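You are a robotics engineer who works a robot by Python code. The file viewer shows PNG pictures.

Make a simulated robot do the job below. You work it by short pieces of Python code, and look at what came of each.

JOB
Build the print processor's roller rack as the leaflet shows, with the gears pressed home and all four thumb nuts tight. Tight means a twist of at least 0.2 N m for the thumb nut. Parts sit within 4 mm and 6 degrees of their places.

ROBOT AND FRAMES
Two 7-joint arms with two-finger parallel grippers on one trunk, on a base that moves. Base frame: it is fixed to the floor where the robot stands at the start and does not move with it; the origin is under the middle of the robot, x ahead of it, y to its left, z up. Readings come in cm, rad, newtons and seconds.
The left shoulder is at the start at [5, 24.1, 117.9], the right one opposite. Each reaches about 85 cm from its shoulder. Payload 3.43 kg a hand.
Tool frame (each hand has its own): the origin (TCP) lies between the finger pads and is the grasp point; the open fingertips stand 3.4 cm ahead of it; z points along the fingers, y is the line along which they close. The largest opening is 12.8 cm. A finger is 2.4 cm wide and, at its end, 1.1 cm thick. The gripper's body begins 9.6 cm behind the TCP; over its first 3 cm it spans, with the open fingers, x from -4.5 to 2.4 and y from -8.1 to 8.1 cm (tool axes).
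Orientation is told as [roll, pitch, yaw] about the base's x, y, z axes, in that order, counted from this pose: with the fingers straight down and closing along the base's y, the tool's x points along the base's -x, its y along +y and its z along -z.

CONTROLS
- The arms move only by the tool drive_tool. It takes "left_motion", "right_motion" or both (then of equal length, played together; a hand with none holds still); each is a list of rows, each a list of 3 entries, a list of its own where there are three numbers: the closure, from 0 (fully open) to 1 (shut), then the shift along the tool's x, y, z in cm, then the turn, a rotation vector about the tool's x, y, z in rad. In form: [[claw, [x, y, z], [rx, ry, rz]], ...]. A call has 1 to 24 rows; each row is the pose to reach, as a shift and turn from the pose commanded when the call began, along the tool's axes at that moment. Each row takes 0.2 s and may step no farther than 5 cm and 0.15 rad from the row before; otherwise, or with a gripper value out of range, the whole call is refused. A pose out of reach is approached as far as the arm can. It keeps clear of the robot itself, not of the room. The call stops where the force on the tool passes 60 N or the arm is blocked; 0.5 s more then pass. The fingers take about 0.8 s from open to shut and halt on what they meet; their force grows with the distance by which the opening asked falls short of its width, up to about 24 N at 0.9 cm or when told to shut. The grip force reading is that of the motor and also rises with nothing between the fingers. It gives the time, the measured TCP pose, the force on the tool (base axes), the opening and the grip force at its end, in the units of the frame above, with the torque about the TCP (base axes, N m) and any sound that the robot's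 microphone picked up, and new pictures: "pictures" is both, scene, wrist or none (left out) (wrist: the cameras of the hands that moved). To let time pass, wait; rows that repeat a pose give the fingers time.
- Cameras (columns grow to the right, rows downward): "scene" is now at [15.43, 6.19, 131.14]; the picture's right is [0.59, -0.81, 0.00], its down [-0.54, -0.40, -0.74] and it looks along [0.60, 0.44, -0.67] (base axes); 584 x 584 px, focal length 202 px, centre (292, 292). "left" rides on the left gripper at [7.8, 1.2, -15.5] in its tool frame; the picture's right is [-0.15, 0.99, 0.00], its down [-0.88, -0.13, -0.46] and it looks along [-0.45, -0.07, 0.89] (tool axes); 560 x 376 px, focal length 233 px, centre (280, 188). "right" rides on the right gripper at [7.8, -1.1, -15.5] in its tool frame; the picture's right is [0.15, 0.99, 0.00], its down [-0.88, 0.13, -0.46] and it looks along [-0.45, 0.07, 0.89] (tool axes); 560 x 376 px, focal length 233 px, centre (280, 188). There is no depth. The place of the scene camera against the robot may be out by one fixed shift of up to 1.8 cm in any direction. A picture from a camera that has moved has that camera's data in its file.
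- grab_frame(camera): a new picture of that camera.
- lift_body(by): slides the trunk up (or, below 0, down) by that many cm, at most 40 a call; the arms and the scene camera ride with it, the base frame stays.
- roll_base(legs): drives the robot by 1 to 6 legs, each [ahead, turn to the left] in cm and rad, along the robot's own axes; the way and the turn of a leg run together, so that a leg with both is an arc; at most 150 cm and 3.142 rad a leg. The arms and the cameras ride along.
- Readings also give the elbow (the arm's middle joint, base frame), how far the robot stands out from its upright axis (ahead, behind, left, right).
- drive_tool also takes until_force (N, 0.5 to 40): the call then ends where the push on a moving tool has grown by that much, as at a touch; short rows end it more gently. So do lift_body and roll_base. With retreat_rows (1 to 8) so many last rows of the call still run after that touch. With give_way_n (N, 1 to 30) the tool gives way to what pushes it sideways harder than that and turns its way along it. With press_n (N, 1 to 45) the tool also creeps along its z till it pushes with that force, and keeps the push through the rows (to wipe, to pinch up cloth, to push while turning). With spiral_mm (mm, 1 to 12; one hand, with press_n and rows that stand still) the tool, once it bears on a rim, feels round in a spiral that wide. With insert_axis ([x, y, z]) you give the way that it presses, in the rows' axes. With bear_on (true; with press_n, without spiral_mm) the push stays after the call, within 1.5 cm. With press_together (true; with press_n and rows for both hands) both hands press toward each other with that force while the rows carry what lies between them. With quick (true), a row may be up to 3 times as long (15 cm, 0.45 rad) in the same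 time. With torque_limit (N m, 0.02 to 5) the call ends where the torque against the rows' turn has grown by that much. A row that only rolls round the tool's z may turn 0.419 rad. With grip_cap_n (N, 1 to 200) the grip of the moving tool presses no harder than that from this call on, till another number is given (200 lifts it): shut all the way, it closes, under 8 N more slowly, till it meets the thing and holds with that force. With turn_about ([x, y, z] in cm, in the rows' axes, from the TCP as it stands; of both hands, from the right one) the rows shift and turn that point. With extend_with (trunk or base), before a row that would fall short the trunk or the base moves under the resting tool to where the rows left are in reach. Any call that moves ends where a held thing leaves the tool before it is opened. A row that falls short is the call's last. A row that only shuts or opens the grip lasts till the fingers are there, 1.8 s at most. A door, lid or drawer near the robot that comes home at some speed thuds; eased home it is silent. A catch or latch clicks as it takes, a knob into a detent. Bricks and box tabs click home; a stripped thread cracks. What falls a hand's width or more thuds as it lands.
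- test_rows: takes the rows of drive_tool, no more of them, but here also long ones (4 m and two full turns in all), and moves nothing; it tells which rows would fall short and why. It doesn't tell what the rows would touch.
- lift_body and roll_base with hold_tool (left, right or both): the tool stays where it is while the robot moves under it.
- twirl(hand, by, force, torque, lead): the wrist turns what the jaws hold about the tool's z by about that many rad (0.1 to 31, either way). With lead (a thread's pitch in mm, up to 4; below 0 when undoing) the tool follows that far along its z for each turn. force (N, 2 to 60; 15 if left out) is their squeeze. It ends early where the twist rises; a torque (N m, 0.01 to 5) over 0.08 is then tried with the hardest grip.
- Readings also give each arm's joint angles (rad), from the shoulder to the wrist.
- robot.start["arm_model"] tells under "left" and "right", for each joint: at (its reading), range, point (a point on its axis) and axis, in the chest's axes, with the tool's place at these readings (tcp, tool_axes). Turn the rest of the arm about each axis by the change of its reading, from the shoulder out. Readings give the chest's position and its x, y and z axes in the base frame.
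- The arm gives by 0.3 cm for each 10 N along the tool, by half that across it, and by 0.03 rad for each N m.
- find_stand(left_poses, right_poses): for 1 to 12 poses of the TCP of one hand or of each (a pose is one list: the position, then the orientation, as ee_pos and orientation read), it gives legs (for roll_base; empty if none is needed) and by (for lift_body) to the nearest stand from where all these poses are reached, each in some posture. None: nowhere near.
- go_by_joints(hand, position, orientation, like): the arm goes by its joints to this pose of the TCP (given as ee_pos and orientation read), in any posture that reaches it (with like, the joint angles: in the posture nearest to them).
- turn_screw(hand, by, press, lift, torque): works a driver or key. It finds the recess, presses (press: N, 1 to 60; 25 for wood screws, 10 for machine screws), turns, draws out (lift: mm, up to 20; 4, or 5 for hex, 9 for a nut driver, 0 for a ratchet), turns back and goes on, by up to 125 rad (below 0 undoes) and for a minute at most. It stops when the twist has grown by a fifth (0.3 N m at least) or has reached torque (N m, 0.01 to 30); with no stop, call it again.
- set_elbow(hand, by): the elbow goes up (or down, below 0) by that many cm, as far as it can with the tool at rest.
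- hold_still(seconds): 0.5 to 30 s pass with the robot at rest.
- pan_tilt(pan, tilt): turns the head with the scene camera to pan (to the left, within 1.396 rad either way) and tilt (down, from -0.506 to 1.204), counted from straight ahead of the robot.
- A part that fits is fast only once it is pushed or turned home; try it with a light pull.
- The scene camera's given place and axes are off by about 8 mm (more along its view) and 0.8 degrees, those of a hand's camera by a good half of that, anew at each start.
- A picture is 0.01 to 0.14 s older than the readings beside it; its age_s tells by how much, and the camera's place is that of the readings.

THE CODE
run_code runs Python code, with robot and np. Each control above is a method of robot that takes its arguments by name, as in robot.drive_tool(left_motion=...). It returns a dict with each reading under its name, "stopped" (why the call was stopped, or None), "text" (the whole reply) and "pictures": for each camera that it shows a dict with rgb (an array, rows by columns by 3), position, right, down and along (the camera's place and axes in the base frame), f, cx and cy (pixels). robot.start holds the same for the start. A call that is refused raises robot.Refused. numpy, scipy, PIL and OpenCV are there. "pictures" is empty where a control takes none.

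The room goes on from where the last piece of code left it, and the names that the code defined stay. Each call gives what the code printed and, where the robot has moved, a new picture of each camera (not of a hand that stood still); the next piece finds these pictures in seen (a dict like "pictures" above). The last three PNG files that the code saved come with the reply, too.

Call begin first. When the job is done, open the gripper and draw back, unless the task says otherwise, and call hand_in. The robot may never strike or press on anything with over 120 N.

Request:
begin()

```text
The code runs in /workdir/runs/start0.
time_s: 0.0
left_ee_pos: [24.78, 36.41, 115.51]
left_orientation: [0.001, 0.0, 0.0]
left_wrist_force: [0.4, -0.3, 0.1]
left_torque: [0.01, 0.03, -0.01]
left_gripper_width: 12.8
left_gripper_force: 0.0
left_joint angles: [0.461, 1.941, 0.187, 2.19, -0.883, 1.868, -2.47]
left_elbow: [1.61, 52.93, 129.16]
right_ee_pos: [30.2, 2.08, 112.66]
right_orientation: [0.0, 0.0, 0.0]
right_wrist_force: [0.2, 0.0, 0.0]
right_torque: [0.03, 0.0, 0.03]
right_gripper_width: 12.81
right_gripper_force: 0.0
right_joint angles: [1.848, 0.129, -1.223, 1.808, -1.197, 1.861, -1.358]
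right_elbow: [34.74, -26.24, 126.96]
trunk travel left (down, up): [-35.0, 5.1]
robot x, y, heading: [-0.21, -0.19, -0.003]
stands out: [40.9, 28.0, 60.2, 32.2]
chest position: [0.01, 0.09, 117.83]
chest axes: [[1.0, 0.0, 0.0], [0.0, 1.0, 0.0], [0.0, 0.0, 1.0]]
head pan, tilt: [0.634, 0.737]
at 0 s; pictures: scene, right, left
```

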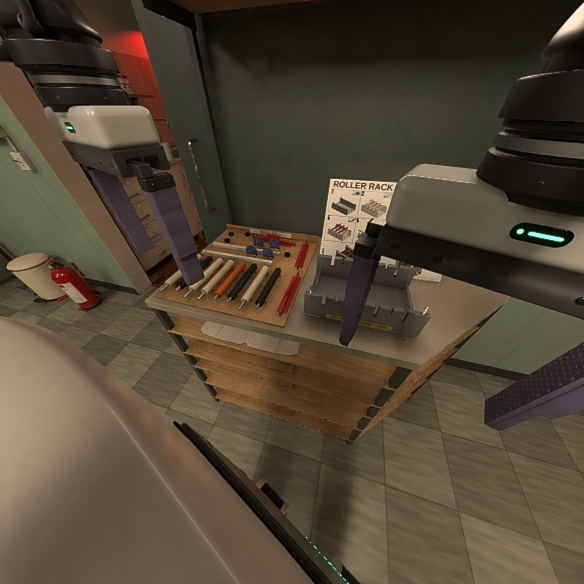

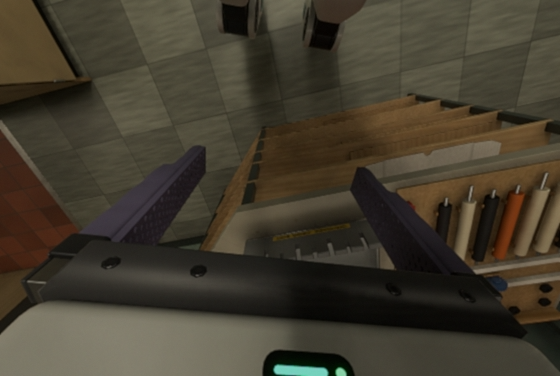

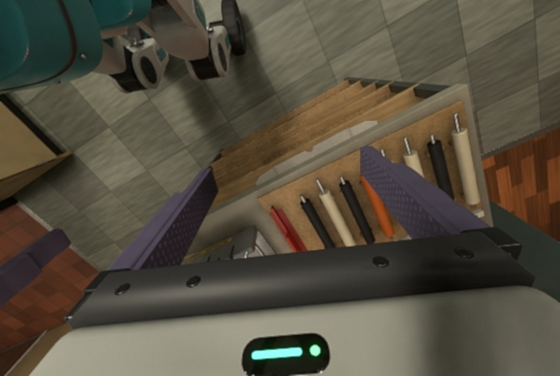

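```python
import numpy as np, json
from PIL import Image
print(robot.start.keys())
for k,v in robot.start.items():
    if k not in ('pictures','text'): print(k, v)
for k,p in robot.start['pictures'].items():
    print(k, {a:(b if a!='rgb' else b.shape) for a,b in p.items()})
im=Image.fromarray(robot.start['pictures']['scene']['rgb'])
im.crop((130,160,450,380)).resize((1280,880),Image.LANCZOS).save('a.png')
print([m for m in dir(robot) if not m.startswith('_')])
```

```text
dict_keys(['stopped', 'text', 'time_s', 'left_ee_pos', 'left_orientation', 'left_wrist_force', 'left_torque', 'left_gripper_width', 'left_gripper_force', 'left_joint angles', 'left_elbow', 'right_ee_pos', 'right_orientation', 'right_wrist_force', 'right_torque', 'right_gripper_width', 'right_gripper_force', 'right_joint angles', 'right_elbow', 'trunk travel left (down, up)', 'robot x, y, heading', 'stands out', 'chest position', 'chest axes', 'head pan, tilt', 'pictures', 'arm_model'])
stopped None
time_s 0.0
left_ee_pos [24.78, 36.41, 115.51]
left_orientation [0.001, 0.0, 0.0]
left_wrist_force [0.4, -0.3, 0.1]
left_torque [0.01, 0.03, -0.01]
left_gripper_width 12.8
left_gripper_force 0.0
left_joint angles [0.461, 1.941, 0.187, 2.19, -0.883, 1.868, -2.47]
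left_elbow [1.61, 52.93, 129.16]
right_ee_pos [30.2, 2.08, 112.66]
right_orientation [0.0, 0.0, 0.0]
right_wrist_force [0.2, 0.0, 0.0]
right_torque [0.03, 0.0, 0.03]
right_gripper_width 12.81
right_gripper_force 0.0
right_joint angles [1.848, 0.129, -1.223, 1.808, -1.197, 1.861, -1.358]
right_elbow [34.74, -26.24, 126.96]
trunk travel left (down, up) [-35.0, 5.1]
robot x, y, heading [-0.21, -0.19, -0.003]
stands out [40.9, 28.0, 60.2, 32.2]
chest position [0.01, 0.09, 117.83]
chest axes [[1.0, 0.0, 0.0], [0.0, 1.0, 0.0], [0.0, 0.0, 1.0]]
head pan, tilt [0.634, 0.737]
arm_model {'left': {'at': [0.46042, 1.94168, 0.18588, 2.18986, -0.88261, 1.86785, -2.46894], 'range': [[-1.15192, 2.96706], [-0.40143, 2.56563], [-2.56563, 2.56563], [0.03491, 2.51327], [-2.86234, 2.86234], [-2.00713, 2.00713], [-3.00197, 3.00197]], 'point': [[5.0, 17.67, 0.0], [5.0, 24.11, 0.0], [3.5, 32.78, 3.02], [1.62, 52.87, 11.25], [9.47, 48.6, 15.27], [24.73, 36.45, 21.25], [24.73, 36.45, 15.75]], 'axis': [[0.0, -1.0, 0.0], [0.8959, 0.0, 0.4443], [0.161, -0.932, -0.3247], [0.5726, 0.3561, -0.7384], [-0.7481, 0.5954, -0.2929], [0.6227, 0.7825, 0.0002], [-0.0004, 0.0, 1.0]], 'slides': [False, False, False, False, False, False, False], 'tcp': [24.74, 36.45, -2.35], 'tool_axes': [[-1.0, -0.0004, -0.0004], [-0.0004, 1.0, 0.0], [0.0004, 0.0, -1.0]]}, 'right': {'at': [1.84865, 0.12828, -1.22382, 1.80816, -1.19817, 1.86139, -1.35822], 'range': [[-1.15192, 2.96706], [-0.40143, 2.56563], [-2.56563, 2.56563], [0.03491, 2.51327], [-2.86234, 2.86234], [-2.00713, 2.00713], [-3.00197, 3.00197]], 'point': [[5.0, -17.68, 0.0], [5.0, -24.12, 0.0], [13.87, -25.31, 2.53], [34.61, -26.22, 9.15], [34.53, -17.04, 12.59], [30.4, 2.07, 18.43], [30.41, 2.07, 12.93]], 'axis': [[0.0, -1.0, 0.0], [0.2742, 0.0, -0.9617], [0.9538,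 -0.128, 0.272], [-0.2997, -0.3372, 0.8924], [-0.2024, 0.9366, 0.286], [-0.9774, -0.2112, -0.0001], [0.0002, -0.0005, -1.0]], 'slides': [False, False, False, False, False, False, False], 'tcp': [30.41, 2.06, -5.17], 'tool_axes': [[-1.0, -0.0002, -0.0002], [-0.0002, 1.0, -0.0005], [0.0002, -0.0005, -1.0]]}}
scene {'position': array([ 15.43,   6.19, 131.14]), 'right': array([ 0.5918, -0.8061,  0.    ]), 'down': array([-0.5411, -0.3972, -0.7413]), 'along': array([ 0.5975,  0.4387, -0.6712]), 'f': 202.4, 'cx': 292.0, 'cy': 292.0, 'age_s': 0.046, 'rgb': (584, 584, 3)}
right {'position': array([ 22.72,   0.98, 128.31]), 'right': array([-1.468e-01,  9.892e-01,  3.000e-04]), 'down': array([0.8814, 0.1307, 0.4539]), 'along': array([ 0.4489,  0.0668, -0.8911]), 'f': 233.3, 'cx': 280.0, 'cy': 188.0, 'age_s': 0.031, 'rgb': (376, 560, 3)}
left {'position': array([ 16.84,  37.71, 130.96]), 'right': array([1.456e-01, 9.894e-01, 3.000e-04]), 'down': array([ 0.8806, -0.1298,  0.4556]), 'along': array([ 0.4509, -0.0661, -0.8902]), 'f': 233.3, 'cx': 280.0, 'cy': 188.0, 'age_s': 0.045, 'rgb': (376, 560, 3)}
['Refused', 'start']
at 0 s; pictures: a.png
```

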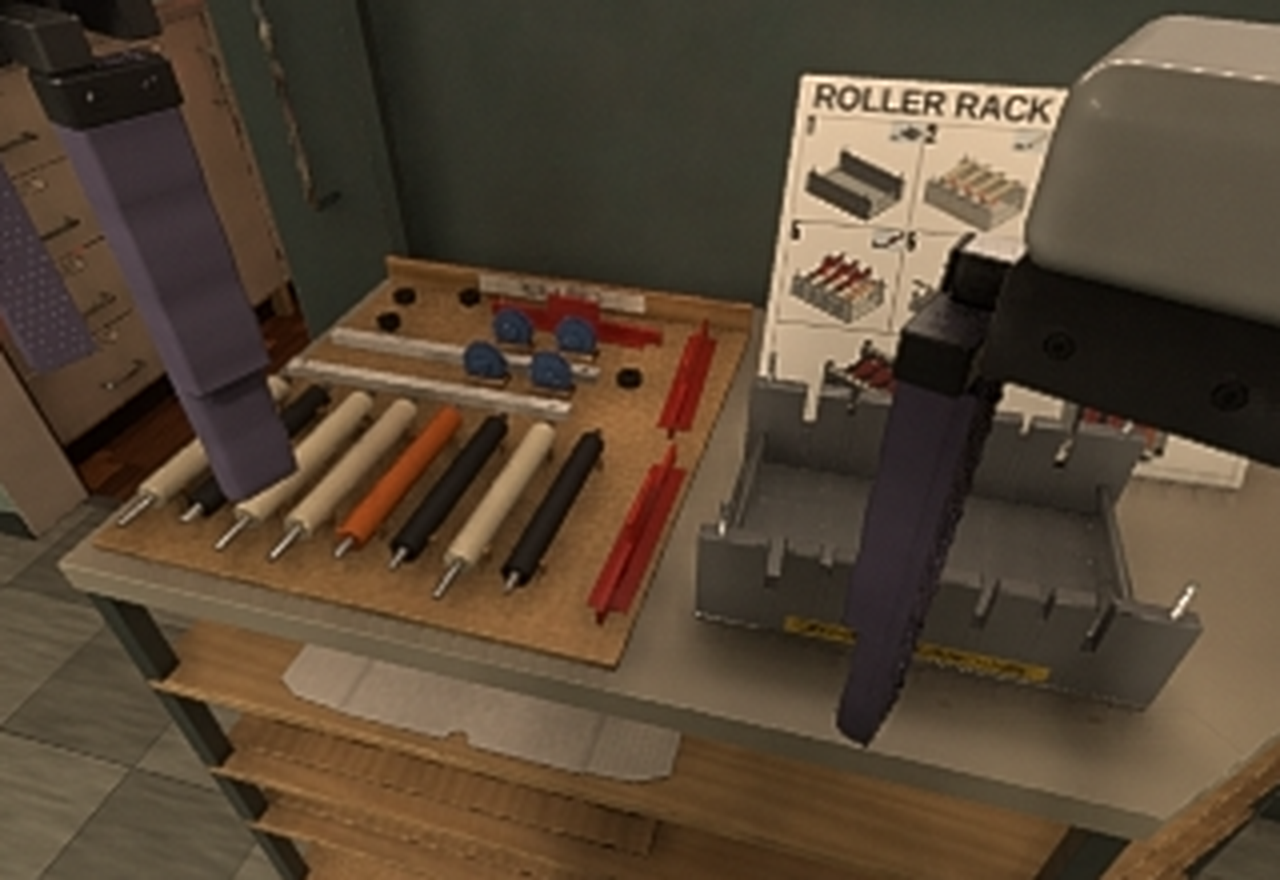

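```python
import cv2, time
from scipy.spatial.transform import Rotation as Rot
R0=np.diag([-1.,1,-1])
def ori2R(o): return Rot.from_euler('xyz',o).as_matrix()@R0
def R2ori(R): return Rot.from_matrix(R@R0.T).as_euler('xyz')
def ray(p,u,v):
    d=np.array(p['along'])+np.array(p['right'])*(u-p['cx'])/p['f']+np.array(p['down'])*(v-p['cy'])/p['f']
    return np.array(p['position'],float), d/np.linalg.norm(d)
def onz(p,u,v,z):
    o,d=ray(p,u,v); return o+d*(z-o[2])/d[2]
def proj(p,X):
    X=np.array(X,float)-p['position']
    a=X@p['along']
    return np.stack([p['cx']+p['f']*(X@p['right'])/a, p['cy']+p['f']*(X@p['down'])/a],-1)
def tri(obs):
    A=np.zeros((3,3));b=np.zeros(3);rs=[]
    for p,u,v in obs:
        o,d=ray(p,u,v);M=np.eye(3)-np.outer(d,d);A+=M;b+=M@o;rs.append((o,M))
    X=np.linalg.solve(A,b)
    return X,[round(float(np.linalg.norm(M@(X-o))),2) for o,M in rs]
def crop(p,box,s,name='a.png',grid=False,gain=1.0):
    rgb=p['rgb'] if isinstance(p,dict) else p
    im=Image.fromarray(np.clip(rgb.astype(float)*gain,0,255).astype(np.uint8))
    x0,y0,x1,y1=box
    im=im.crop(box).resize((int((x1-x0)*s),int((y1-y0)*s)),Image.BICUBIC)
    if grid:
        from PIL import ImageDraw
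        d=ImageDraw.Draw(im)
        g=grid if grid>1 else 20
        for x in range((x0//g+1)*g,x1,g):
            d.line([((x-x0+.5)*s,0),((x-x0+.5)*s,8)],fill=(255,255,0)); d.text(((x-x0)*s,10),str(x),fill=(255,255,0))
        for y in range((y0//g+1)*g,y1,g):
            d.line([(0,(y-y0+.5)*s),(8,(y-y0+.5)*s)],fill=(255,255,0)); d.text((10,(y-y0)*s),str(y),fill=(255,255,0))
    im.save(name); return im
np.set_printoptions(precision=3,suppress=True)
P=robot.start['pictures']
print(tri([(P['scene'],146,302),(P['left'],470,86)]))
print(tri([(P['scene'],284,326),(P['left'],258,196),(P['right'],395,189)]))
for uv in [(146,302),(420,366),(505,302),(228,228),(304,314),(417,338),(330,180),(440,282)]:
    print(uv,onz(P['scene'],*uv,85))
```

```text
(array([24.695, 71.238, 85.114]), [0.09, 0.09])
(array([42.075, 28.916, 84.846]), [1.32, 0.53, 0.89])
(146, 302) [24.809 71.411 85.   ]
(420, 366) [53.328 -4.402 85.   ]
(505, 302) [ 93.233 -21.79   85.   ]
(228, 228) [76.852 92.723 85.   ]
(304, 314) [50.645 27.532 85.   ]
(417, 338) [61.588 -2.02  85.   ]
(330, 180) [193.635  95.847  85.   ]
(440, 282) [92.283 -3.343 85.   ]
at 0 s; pictures: none, as the robot has not moved
```

```python
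ims=[];SC=[]
for pan,tilt in [(0.4,0.0),(-0.6,0.6),(1.3,0.6)]:
    r=robot.pan_tilt(pan=pan,tilt=tilt); SC.append(r['pictures']['scene']); ims.append(r['pictures']['scene']['rgb'])
Image.fromarray(np.hstack(ims)).save('a.png')
r=robot.pan_tilt(pan=0.4,tilt=0.7)
print(r['text'])
```

```text
time_s: 7.0
left_ee_pos: [24.78, 36.41, 115.51]
left_orientation: [0.001, 0.0, 0.0]
left_wrist_force: [0.2, 0.4, -0.1]
left_torque: [-0.03, -0.03, 0.01]
left_gripper_width: 12.8
left_gripper_force: 0.0
left_joint angles: [0.461, 1.941, 0.187, 2.19, -0.883, 1.868, -2.47]
left_elbow: [1.61, 52.93, 129.16]
right_ee_pos: [30.2, 2.08, 112.66]
right_orientation: [0.0, 0.0, 0.0]
right_wrist_force: [0.3, -0.4, -0.2]
right_torque: [-0.02, -0.05, 0.01]
right_gripper_width: 12.81
right_gripper_force: 0.0
right_joint angles: [1.848, 0.129, -1.223, 1.808, -1.197, 1.862, -1.358]
right_elbow: [34.74, -26.24, 126.96]
trunk travel left (down, up): [-35.0, 5.1]
robot x, y, heading: [-0.21, -0.19, -0.003]
stands out: [40.9, 28.0, 60.2, 32.2]
chest position: [0.01, 0.09, 117.84]
chest axes: [[1.0, 0.0, 0.0], [0.0, 1.0, 0.0], [0.0, 0.0, 1.0]]
head pan, tilt: [0.4, 0.7]
at 7 s; pictures: scene, a.png
```

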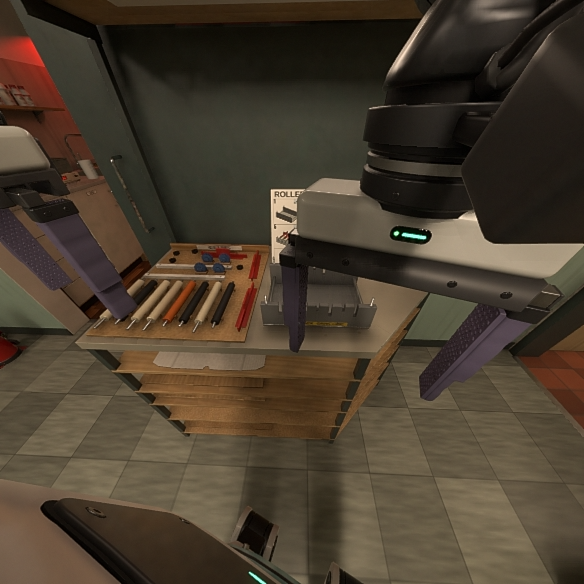

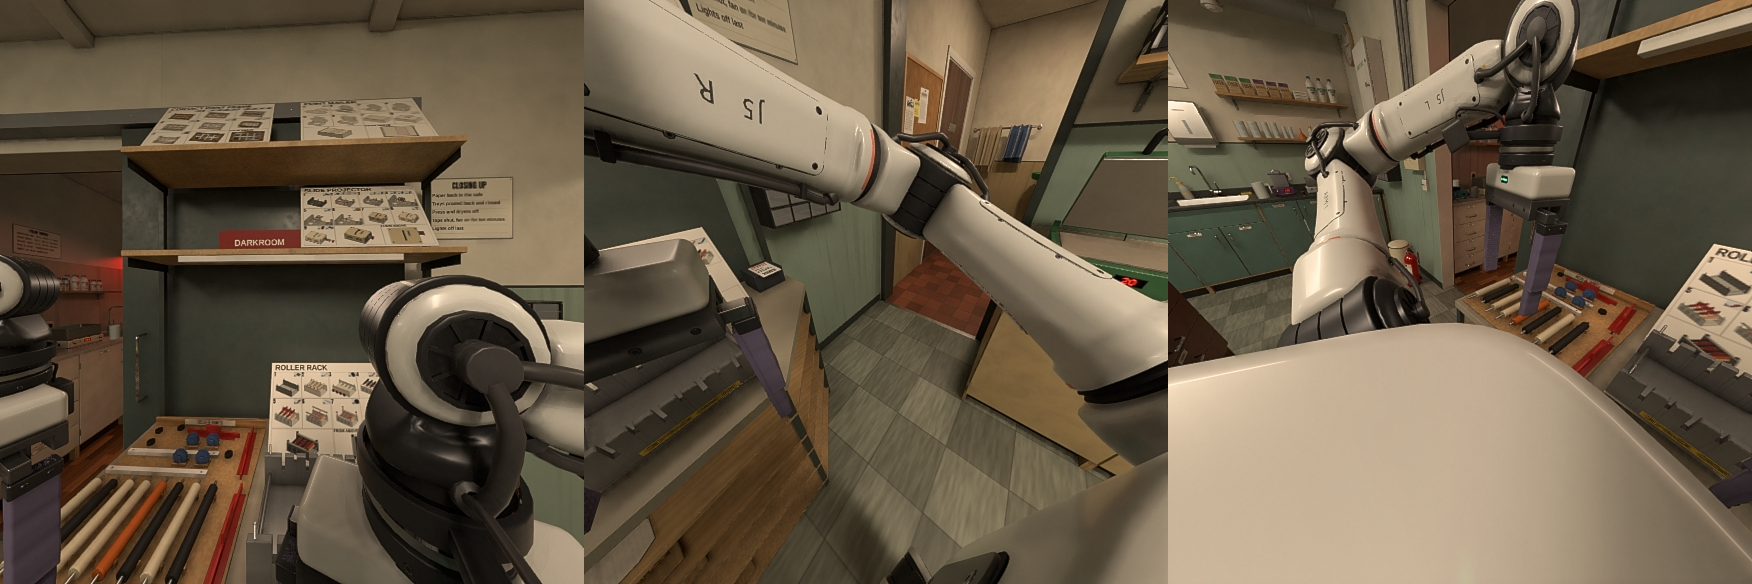

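```python
S={'r':r}
def upd(r):
    S['r']=r; return r
def pose(h):
    r=S['r']; return np.array(r[h+'_ee_pos'],float), ori2R(r[h+'_orientation'])
CL={'left':0.0,'right':0.0}
def w2c(w): return float(np.clip(1-w/12.8,0,1))
def brief(r,h=None):
    s=f"t={r['time_s']} stop={r['stopped']}"
    for k in (['left','right'] if h is None else [h]):
        s+=f"\n {k}: p={r[k+'_ee_pos']} B={toB(r[k+'_ee_pos'])} o={r[k+'_orientation']} F={r[k+'_wrist_force']} T={r[k+'_torque']} w={r[k+'_gripper_width']} gf={r[k+'_gripper_force']} q={r[k+'_joint angles']}"
    for k in r:
        if k not in robot.start and k not in('pictures',): s+=f"\n {k}: {r[k]}"
    print(s)
TH=0.36
def Rz(a): return Rot.from_euler('z',a).as_matrix()
def Ry(a): return Rot.from_euler('y',a).as_matrix()
def Rx(a): return Rot.from_euler('x',a).as_matrix()
def toB(X): return np.array(X,float)@Rz(TH)
def frB(X): return np.array(X,float)@Rz(TH).T
def RB(yaw=0,pitch=0,roll=0,spin=0): return Rz(TH+yaw)@Ry(pitch)@Rx(roll)@R0@Rz(spin)
def mkrows(h,wps,c=None,step=4.0,astep=0.13,start=None):
    p0,Ra=pose(h) if start is None else start
    rows=[];pp,Rp=p0,Ra
    c=CL[h] if c is None else c
    for p,R in wps:
        p=pp if p is None else np.array(p,float); R=Rp if R is None else R
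        rv=Rot.from_matrix(Rp.T@R).as_rotvec()
        n=max(1,int(np.ceil(np.linalg.norm(p-pp)/step)),int(np.ceil(np.linalg.norm(rv)/astep)))
        for i in range(1,n+1):
            pi=pp+(p-pp)*i/n; Ri=Rp@Rot.from_rotvec(rv*i/n).as_matrix()
            rows.append((pi,Ri))
        pp,Rp=p,R
    return rows
def rel(rows,p0,Ra,c):
    return [[c,(Ra.T@(p-p0)).tolist(),Rot.from_matrix(Ra.T@R).as_rotvec().tolist()] for p,R in rows]
def move(h,wps,c=None,step=4.0,astep=0.13,quiet=False,hold=0,**kw):
    if c is not None: CL[h]=c
    rows=mkrows(h,wps,None,step,astep)
    rows+= [rows[-1]]*hold
    p0,Ra=pose(h)
    for i in range(0,len(rows),24):
        ch=rows[i:i+24]
        r=upd(robot.drive_tool(**{h+'_motion':rel(ch,p0,Ra,CL[h])},**kw))
        if r['stopped']: break
        p0,Ra=ch[-1]
    if not quiet: brief(r,h)
    return r
def test(h,wps):
    p0,Ra=pose(h)
    rows=[(p0 if p is None else np.array(p,float),Ra if R is None else R) for p,R in wps]
    t=robot.test_rows(**{h+'_motion':rel(rows,p0,Ra,CL[h])})
    print(t['text']); return t
def grab(c):
    r=robot.grab_frame(camera=c); return r['pictures'][c]
print(toB(onz(P['right'],240,30,3)),onz(P['right'],240,30,3),onz(P['right'],322,45,3),onz(P['left'],225,75,3),onz(P['left'],145,90,3))
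test('right',[([32,-28,112],None)])
r=move('right',[([32,-28,112],None)])
print(r['text'])
```

```text
[  2.542 -21.282   3.   ] [  9.876 -19.022   3.   ] [10.098 18.638  3.   ] [15.694 10.472  3.   ] [ 16.455 -31.382   3.   ]
every row is in reach
t=9.1 stop=None
 right: p=[32.06, -28.08, 112.12] B=[ 20.113 -37.574 112.12 ] o=[0.005, 0.001, 0.003] F=[-0.5, -0.1, 0.2] T=[0.01, -0.03, 0.02] w=12.81 gf=0.1 q=[1.941, 1.162, -1.337, 2.15, -1.105, 1.95, -2.046]
 right joints allow a turn about the tool's z of: [5.061, -0.873]
time_s: 9.1
left_ee_pos: [24.78, 36.42, 115.5]
left_orientation: [-0.001, 0.0, 0.0]
left_wrist_force: [-0.7, -0.4, 0.0]
left_torque: [0.0, -0.03, 0.01]
left_gripper_width: 12.8
left_gripper_force: 0.1
left_joint angles: [0.466, 1.934, 0.178, 2.196, -0.888, 1.868, -2.466]
left_elbow: [1.8, 53.08, 128.99]
right_ee_pos: [32.06, -28.08, 112.12]
right_orientation: [0.005, 0.001, 0.003]
right_wrist_force: [-0.5, -0.1, 0.2]
right_torque: [0.01, -0.03, 0.02]
right_gripper_width: 12.81
right_gripper_force: 0.1
right_joint angles: [1.941, 1.162, -1.337, 2.15, -1.105, 1.95, -2.046]
right_elbow: [18.2, -51.75, 123.7]
right joints allow a turn about the tool's z of: [5.061, -0.873]
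trunk travel left (down, up): [-35.0, 5.1]
robot x, y, heading: [-0.21, -0.19, -0.003]
stands out: [36.7, 28.0, 60.2, 58.3]
chest position: [0.01, 0.01, 118.07]
chest axes: [[1.0, 0.0, 0.0], [0.0, 1.0, -0.0001], [0.0, 0.0001, 1.0]]
head pan, tilt: [0.4, 0.698]
at 9 s; pictures: scene, right
```

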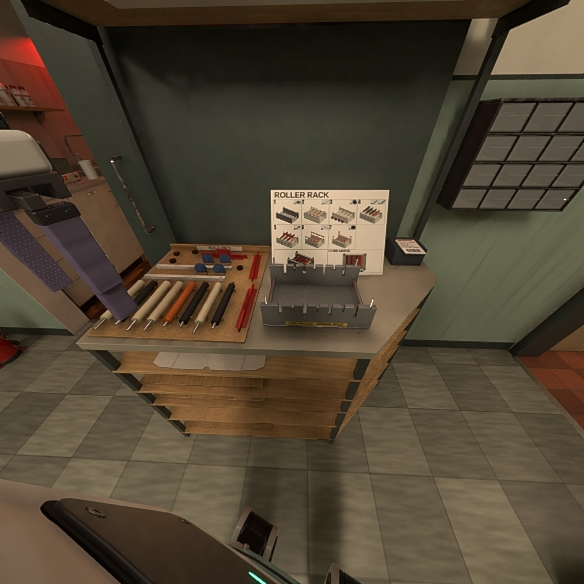

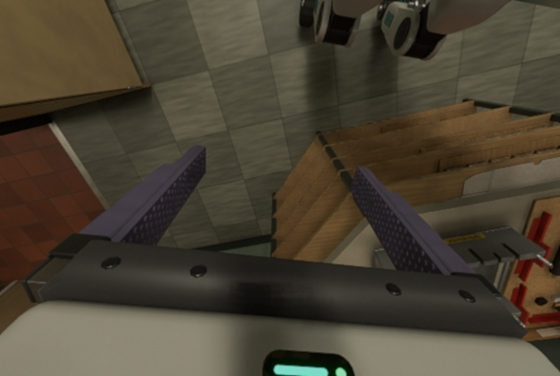

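```python
p=seen['scene']; SC0=p
crop(p,(250,180,440,345),6)
for uv in [(77,345),(372,357),(436,279),(170,244),(87,333),(244,342),(263,325),(370,328),(383,275),(388,263),(420,265)]:
    print(uv,toB(onz(p,*uv,85)))
print(toB(p['position']))
```

```text
(77, 345) [47.938 58.065 85.   ]
(372, 357) [ 47.409 -21.633  85.   ]
(436, 279) [ 82.871 -55.444  85.   ]
(170, 244) [107.638  62.595  85.   ]
(87, 333) [52.029 58.68  85.   ]
(244, 342) [50.731 12.62  85.   ]
(263, 325) [57.047  8.27  85.   ]
(370, 328) [ 57.156 -23.578  85.   ]
(383, 275) [ 84.771 -35.675  85.   ]
(388, 263) [ 93.938 -40.565  85.   ]
(420, 265) [ 92.861 -53.693  85.   ]
[ 17.229  -2.03  131.75 ]
at 9 s; pictures: a.png
```

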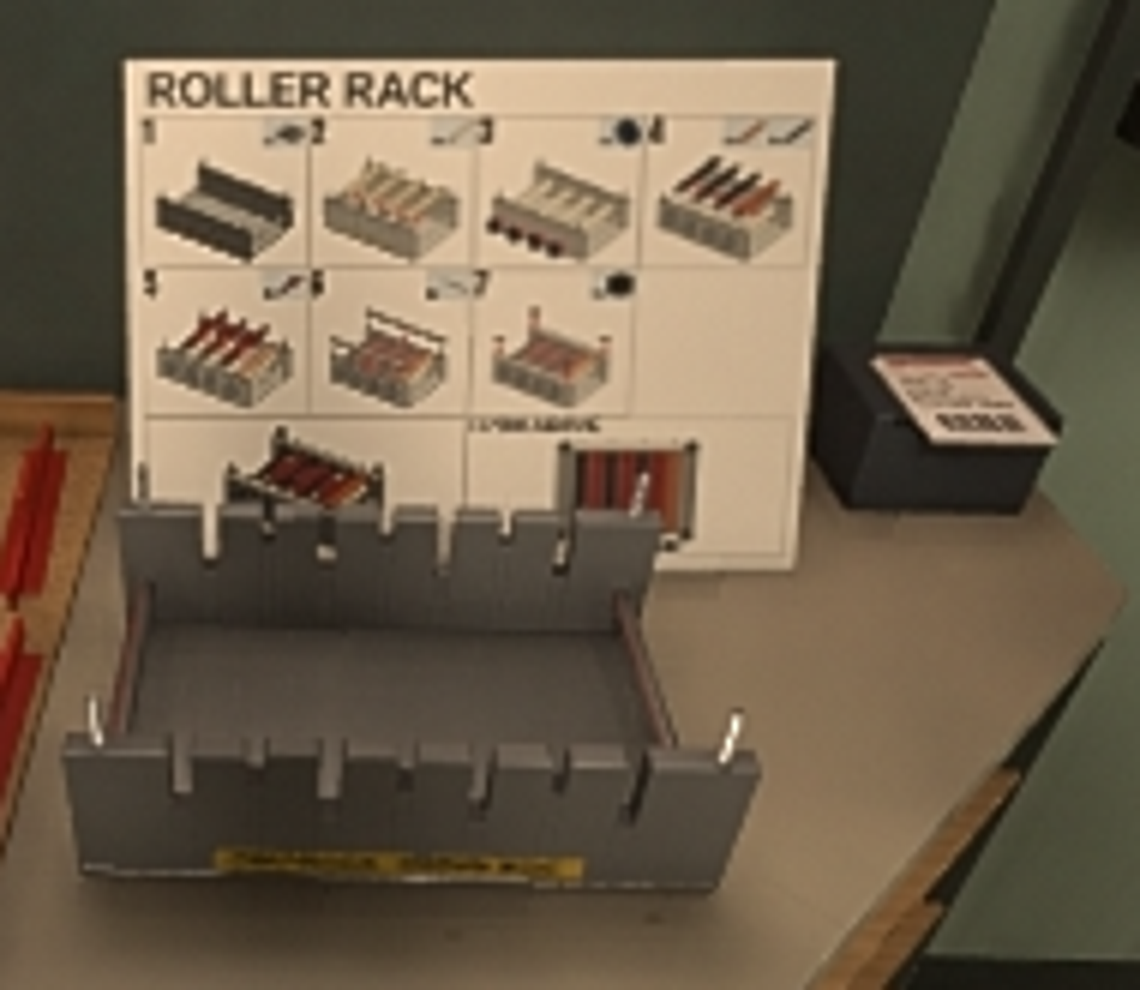

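```python
r=upd(robot.pan_tilt(pan=0.0,tilt=1.2)); p=r['pictures']['scene']
crop(p,(100,250,484,584),3,grid=20,gain=1.6)
print(p['position'])
def P6(B,R): return list(map(float,frB(B)))+list(map(float,R2ori(R)))
for B in [[85,40,88],[92,40,88],[100,40,88]]:
    try:
        t=robot.find_stand(left_poses=[P6(B,RB())]); print(t['text'])
    except Exception as e: print(e)
```

```text
[ 13.63   0.   127.33]
legs: [[0.0, 1.326], [30.92, 0.0], [0.0, -1.588]]
by: 0.0
legs: [[0.0, 1.326], [30.92, 0.0], [0.0, -1.85]]
by: 0.0
legs: [[0.0, 1.293], [109.2, 0.0], [0.0, -2.34]]
by: 0.0
at 10 s; pictures: scene, a.png
```

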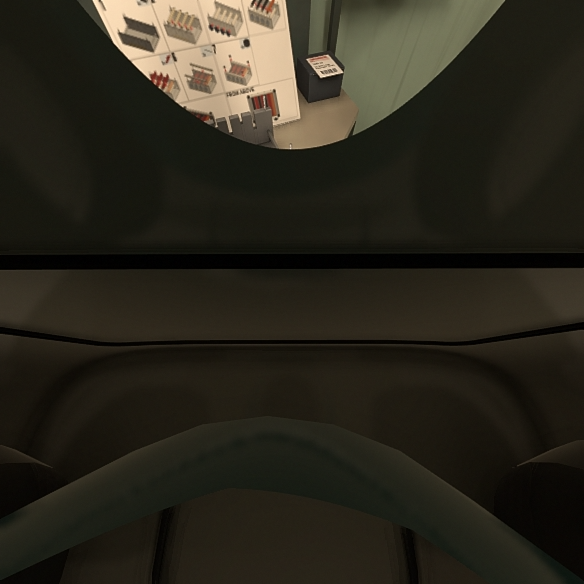

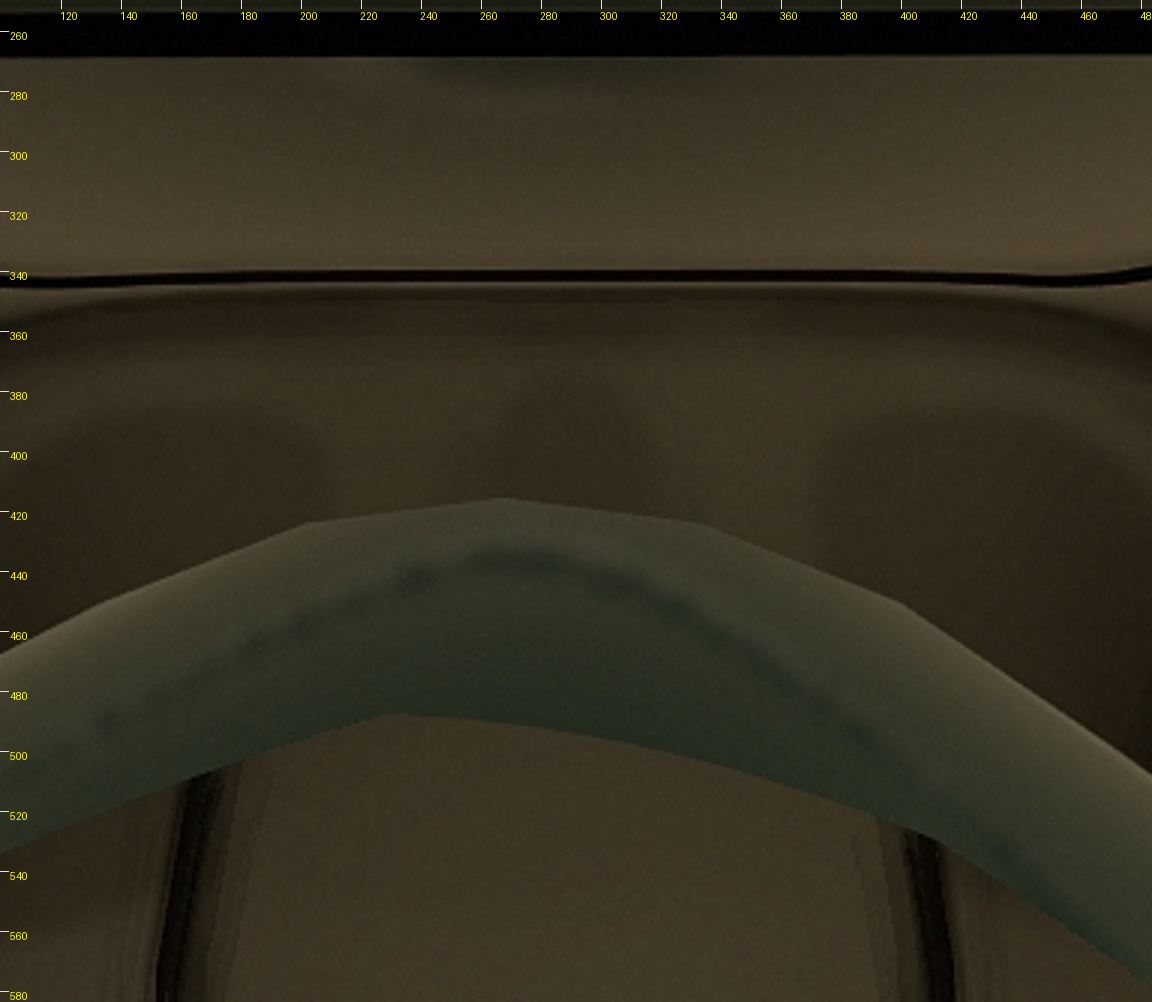

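```python
r=upd(robot.pan_tilt(pan=0.36,tilt=0.75))
R1=grab('right');L1=grab('left')
print(tri([(P['right'],238,35),(R1,333,42),(P['left'],143,90)]))
print(tri([(P['right'],320,48),(R1,412,57),(P['left'],209,79)]))
a=crop(R1,(250,0,560,130),3,grid=20,gain=1.5);b=crop(L1,(0,0,310,130),3,grid=20,gain=1.5)
Image.fromarray(np.vstack([np.array(a),np.array(b)])).save('a.png')
```

```text
(array([ 15.278, -13.351,  38.71 ]), [0.59, 0.9, 1.26])
(array([15.419, 12.708, 41.376]), [0.56, 0.5, 1.03])
at 12 s; pictures: scene, a.png
```

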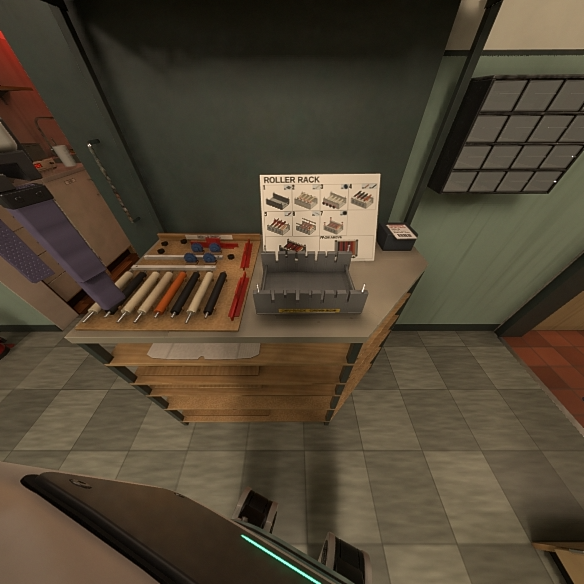

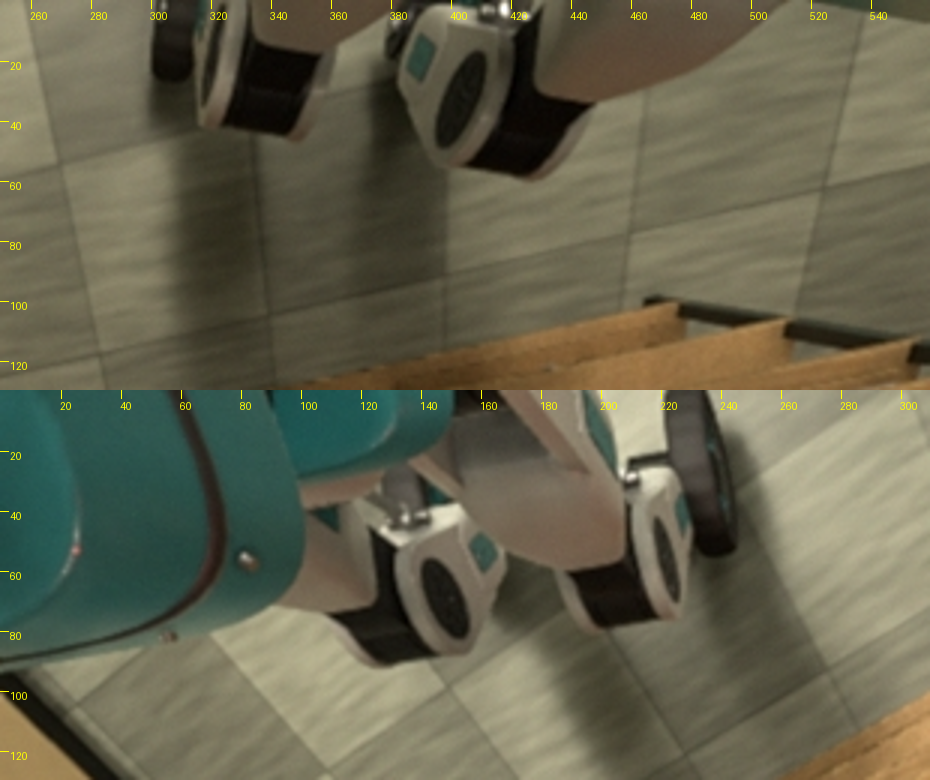

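```python
r=upd(robot.roll_base(legs=[[0,1.024],[22.8,0],[0,-0.661]]))
print(r['text'])
r=upd(robot.pan_tilt(pan=0.0,tilt=0.75))
p=r['pictures']['scene'];SC1=p
print(toB(p['position']))
```

```text
time_s: 17.8
left_ee_pos: [22.46, 62.39, 115.51]
left_orientation: [0.0, -0.001, 0.359]
left_wrist_force: [-0.7, 0.5, -0.1]
left_torque: [-0.01, -0.02, 0.02]
left_gripper_width: 12.8
left_gripper_force: 0.0
left_joint angles: [0.461, 1.936, 0.182, 2.194, -0.888, 1.868, -2.466]
left_elbow: [-4.78, 69.99, 128.98]
right_ee_pos: [51.84, 4.72, 112.05]
right_orientation: [0.002, 0.0, 0.361]
right_wrist_force: [-0.3, 0.4, 0.5]
right_torque: [0.0, 0.0, -0.02]
right_gripper_width: 12.81
right_gripper_force: 0.1
right_joint angles: [1.941, 1.157, -1.335, 2.15, -1.105, 1.951, -2.039]
right_elbow: [46.97, -22.61, 123.54]
trunk travel left (down, up): [-35.2, 4.9]
robot x, y, heading: [12.22, 19.29, 0.362]
stands out: [36.7, 28.0, 60.2, 58.2]
chest position: [11.91, 19.59, 118.11]
chest axes: [[0.9359, 0.3523, 0.0], [-0.3523, 0.9359, -0.0002], [-0.0001, 0.0002, 1.0]]
head pan, tilt: [0.36, 0.75]
[ 35.519  14.059 131.21 ]
at 19 s; pictures: scene, right, left
```

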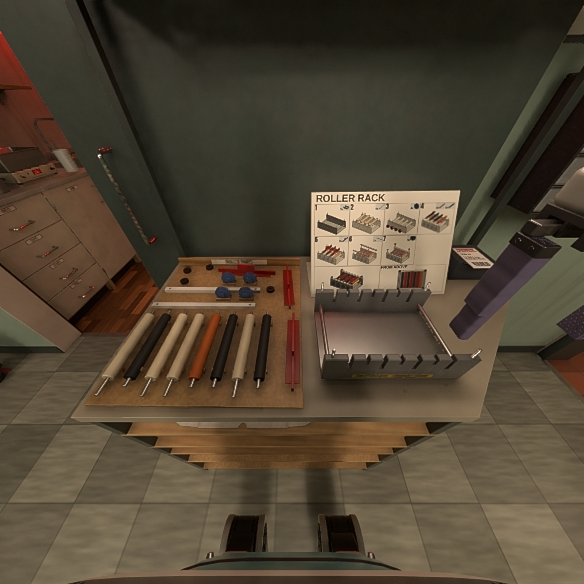

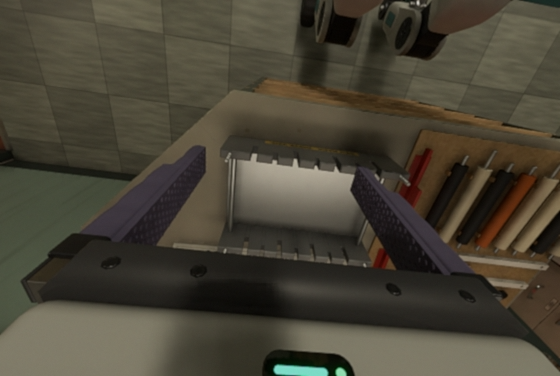

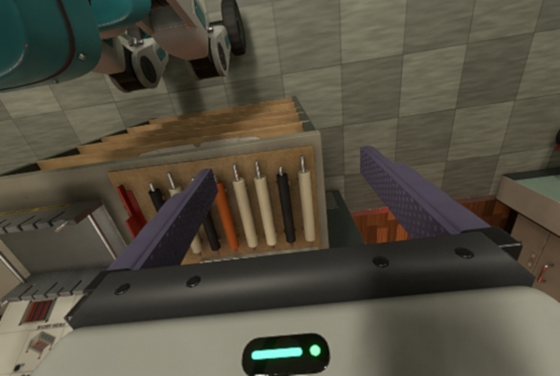

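```python
p=seen['scene'];SC1=p
for n,a,b in [('leaf TL',(270.7,189.7),(311,191)),('leaf TR',(389.5,190),(460.5,190)),('leaf BR',(383,275),(443.5,293.5)),('bench FL',(77,345),(70,418)),('bench FR',(372,357),(479,421)),('rack FLb',(263,325),(321,379)),('rack FRb',(370,328),(459,379)),('rack FRt',(377,307),(480,362)),('rack BRt',(360,265),(431,290))]:
    X,e=tri([(SC0,*a),(SC1,*b)]); print(n,toB(X),e)
crop(p,(70,240,320,425),5,'a.png',grid=20,gain=1.2)
crop(p,(300,180,500,400),5,'b.png',grid=20,gain=1.2)
```

```text
leaf TL [ 96.242   8.743 113.173] [0.1, 0.1]
leaf TR [ 97.007 -33.58  113.251] [0.05, 0.05]
leaf BR [ 82.841 -34.724  86.387] [0.05, 0.05]
bench FL [48.217 58.901 84.517] [0.17, 0.17]
bench FR [ 46.695 -21.257  86.759] [0.44, 0.44]
rack FLb [54.76   7.733 87.615] [0.06, 0.06]
rack FRb [ 54.857 -22.297  87.515] [0.14, 0.14]
rack FRt [ 54.782 -21.939  95.477] [0.39, 0.39]
rack BRt [ 74.156 -21.906  95.998] [0.08, 0.08]
at 19 s; pictures: a.png, b.png
```

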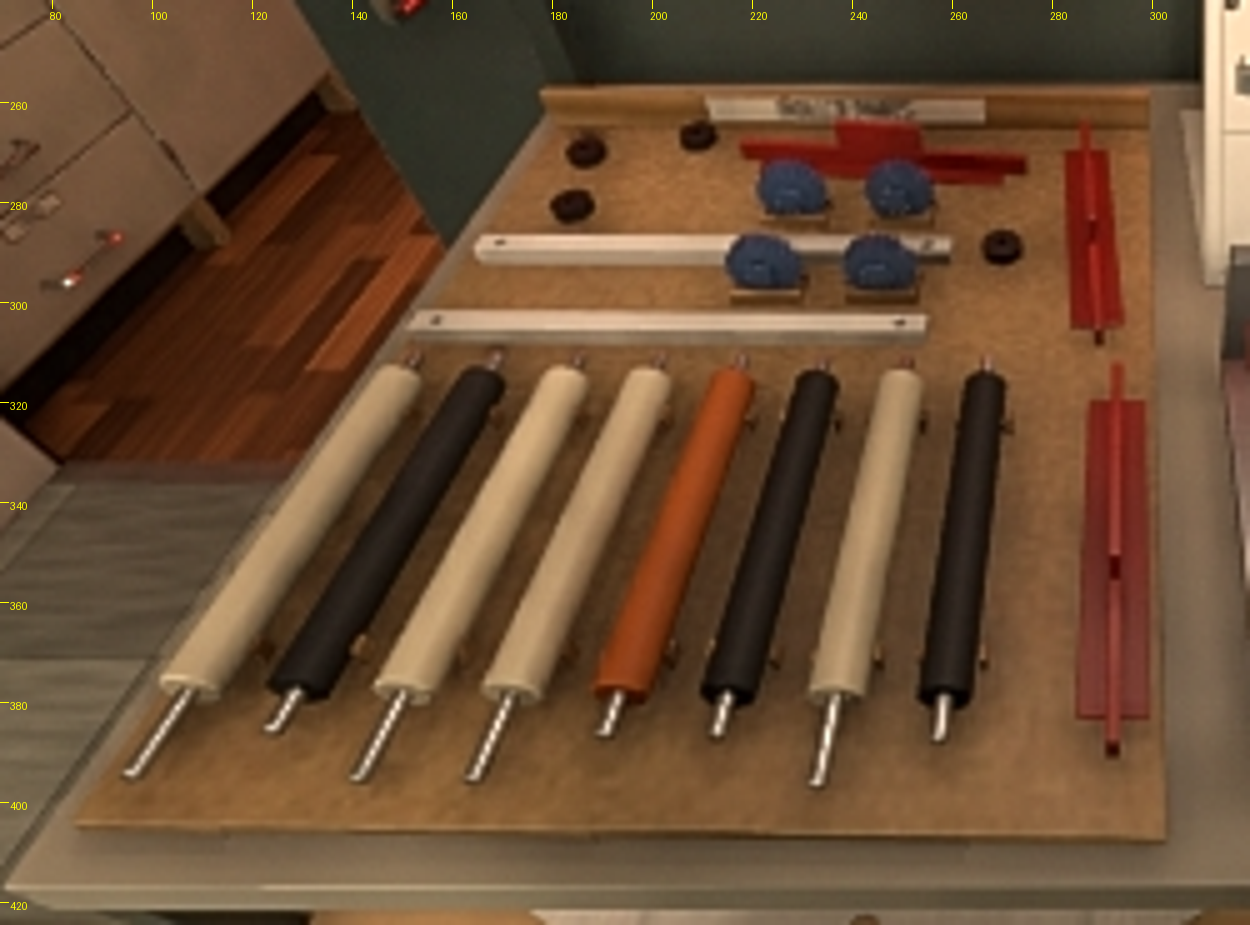

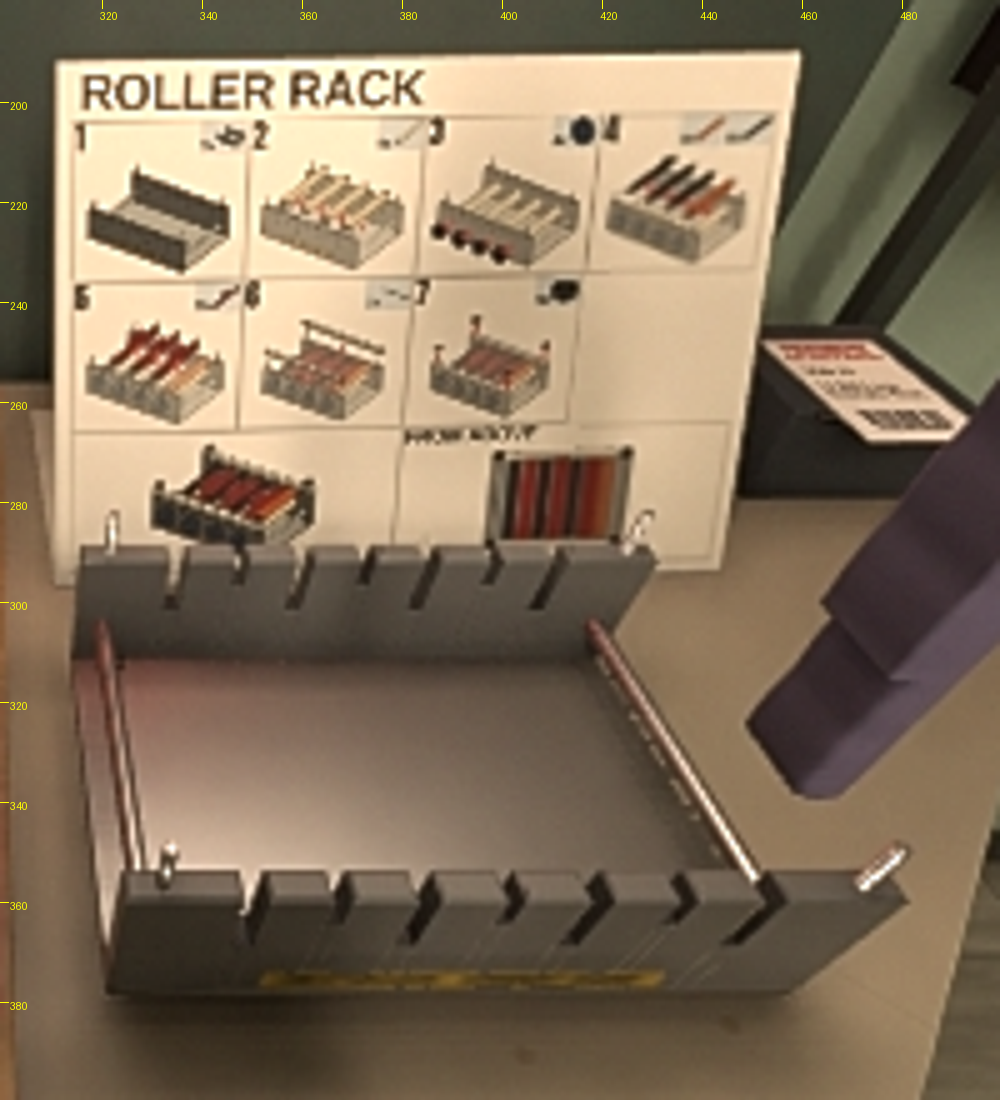

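```python
Rl=RB(pitch=-0.87)
test('right',[(frB([60,-12,114]),RB(pitch=-0.4)),(frB([78,-12,110]),Rl),(frB([83.5,-12,107]),Rl)])
r=move('right',[(frB([60,-12,114]),RB(pitch=-0.4)),(frB([78,-12,110]),Rl)])
LF=[grab('right')]
crop(LF[0]['rgb'][::-1,::-1],(0,100,560,376),2.5)
```

```text
every row is in reach
t=21.3 stop=None
 right: p=[77.25, 16.26, 109.96] B=[ 78.026 -11.996 109.96 ] o=[-0.009, -0.869, 0.362] F=[0.1, 0.7, -0.3] T=[0.0, -0.04, -0.03] w=12.81 gf=0.1 q=[1.682, 0.997, -1.471, 1.946, -2.173, 1.237, -2.11]
 right joints allow a turn about the tool's z of: [5.934, -0.873]
at 21 s; pictures: scene, right, a.png
```

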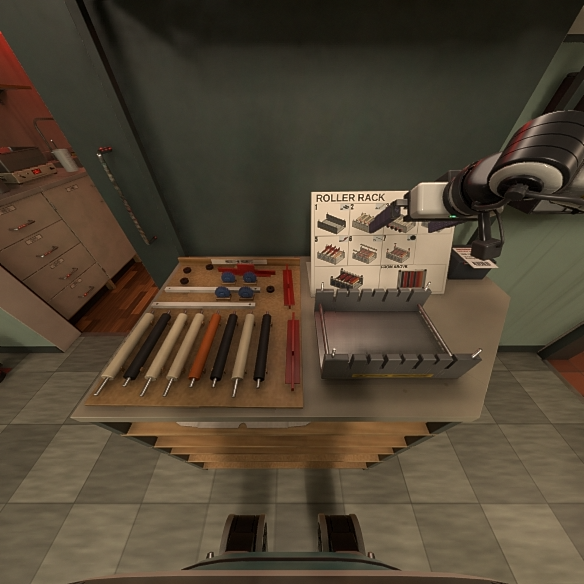

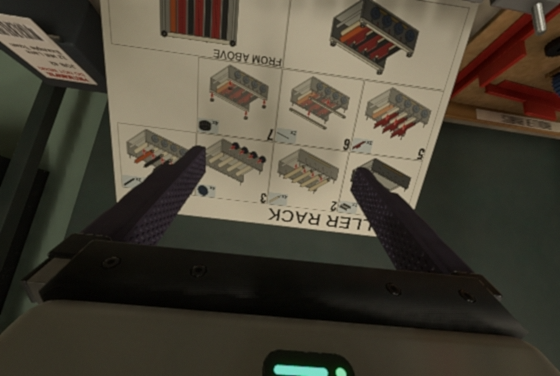

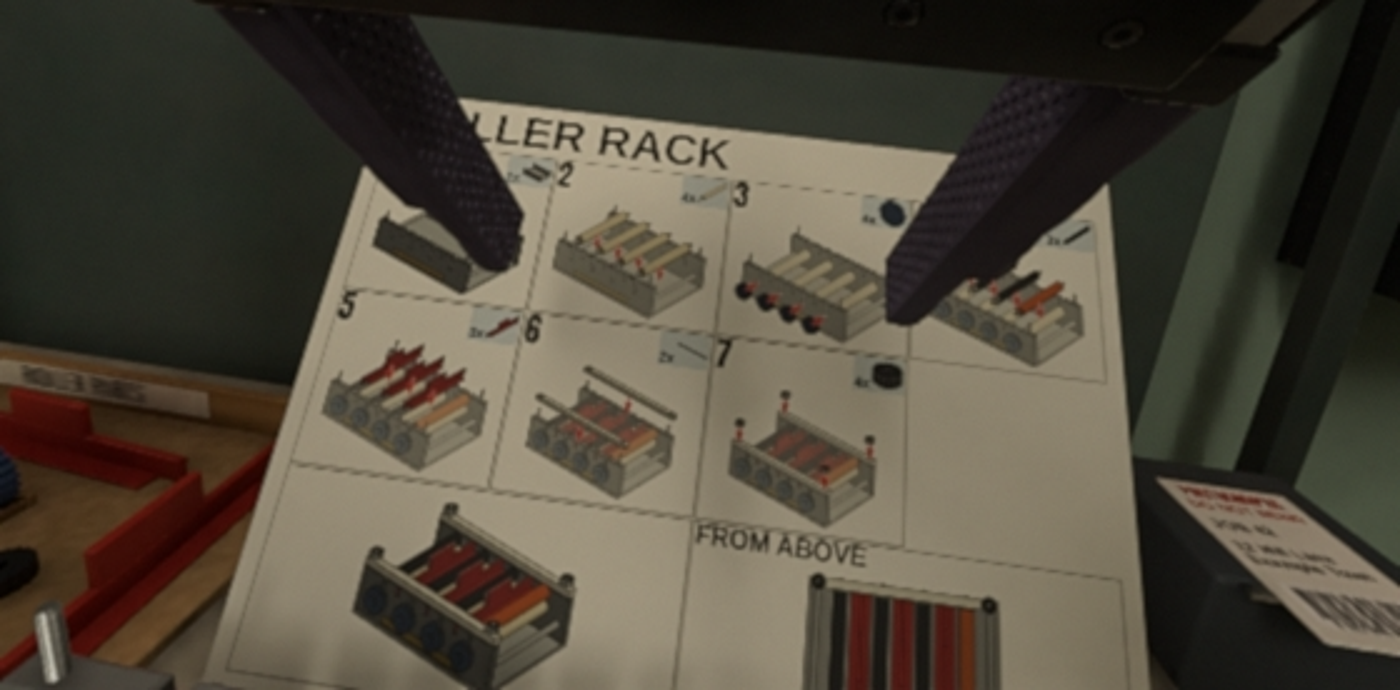

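```python
LF2=[]
for B,pt in [([84.5,-22,110],-0.9),([84.5,-12,110],-0.9),([84.5,-3,110],-0.9),([82.5,-3,103],-0.65),([82.5,-12,103],-0.65),([82.5,-21,103],-0.65)]:
    r=move('right',[(frB(B),RB(pitch=pt))],quiet=True,step=3)
    if r['stopped']: print(r['text']);break
    LF2.append(grab('right'))
brief(r,'right')
def sample(p,X,gain=1.0):
    uv=proj(p,X).astype(np.float32)
    im=cv2.remap(p['rgb'],uv[...,0],uv[...,1],cv2.INTER_CUBIC)
    return np.clip(im*float(gain),0,255).astype(np.uint8)
def leaf(p,s=30):
    TL=np.array([96.4,8.7,113.2]);ex=np.array([0.01,-1,0]);ey=np.array([-0.455,0,-0.89])
    a,b=np.meshgrid(np.arange(-1,44,1/s),np.arange(-1,32,1/s))
    return sample(p,frB(TL+a[...,None]*ex+b[...,None]*ey),1.5)
Image.fromarray(leaf(LF2[0])).save('a.png');Image.fromarray(leaf(LF2[3])).save('b.png');Image.fromarray(leaf(LF2[5])).save('c.png')
```

```text
t=28.3 stop=None
 right: p=[84.54, 9.49, 103.02] B=[ 82.464 -20.9   103.02 ] o=[-0.003, -0.649, 0.358] F=[0.3, 0.0, 0.3] T=[0.01, 0.0, 0.02] w=12.81 gf=0.0 q=[1.529, 0.99, -1.422, 1.55, -1.96, 1.138, -2.522]
 right joints allow a turn about the tool's z of: [6.109, -0.524]
at 28 s; pictures: scene, right, a.png, b.png, c.png
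```

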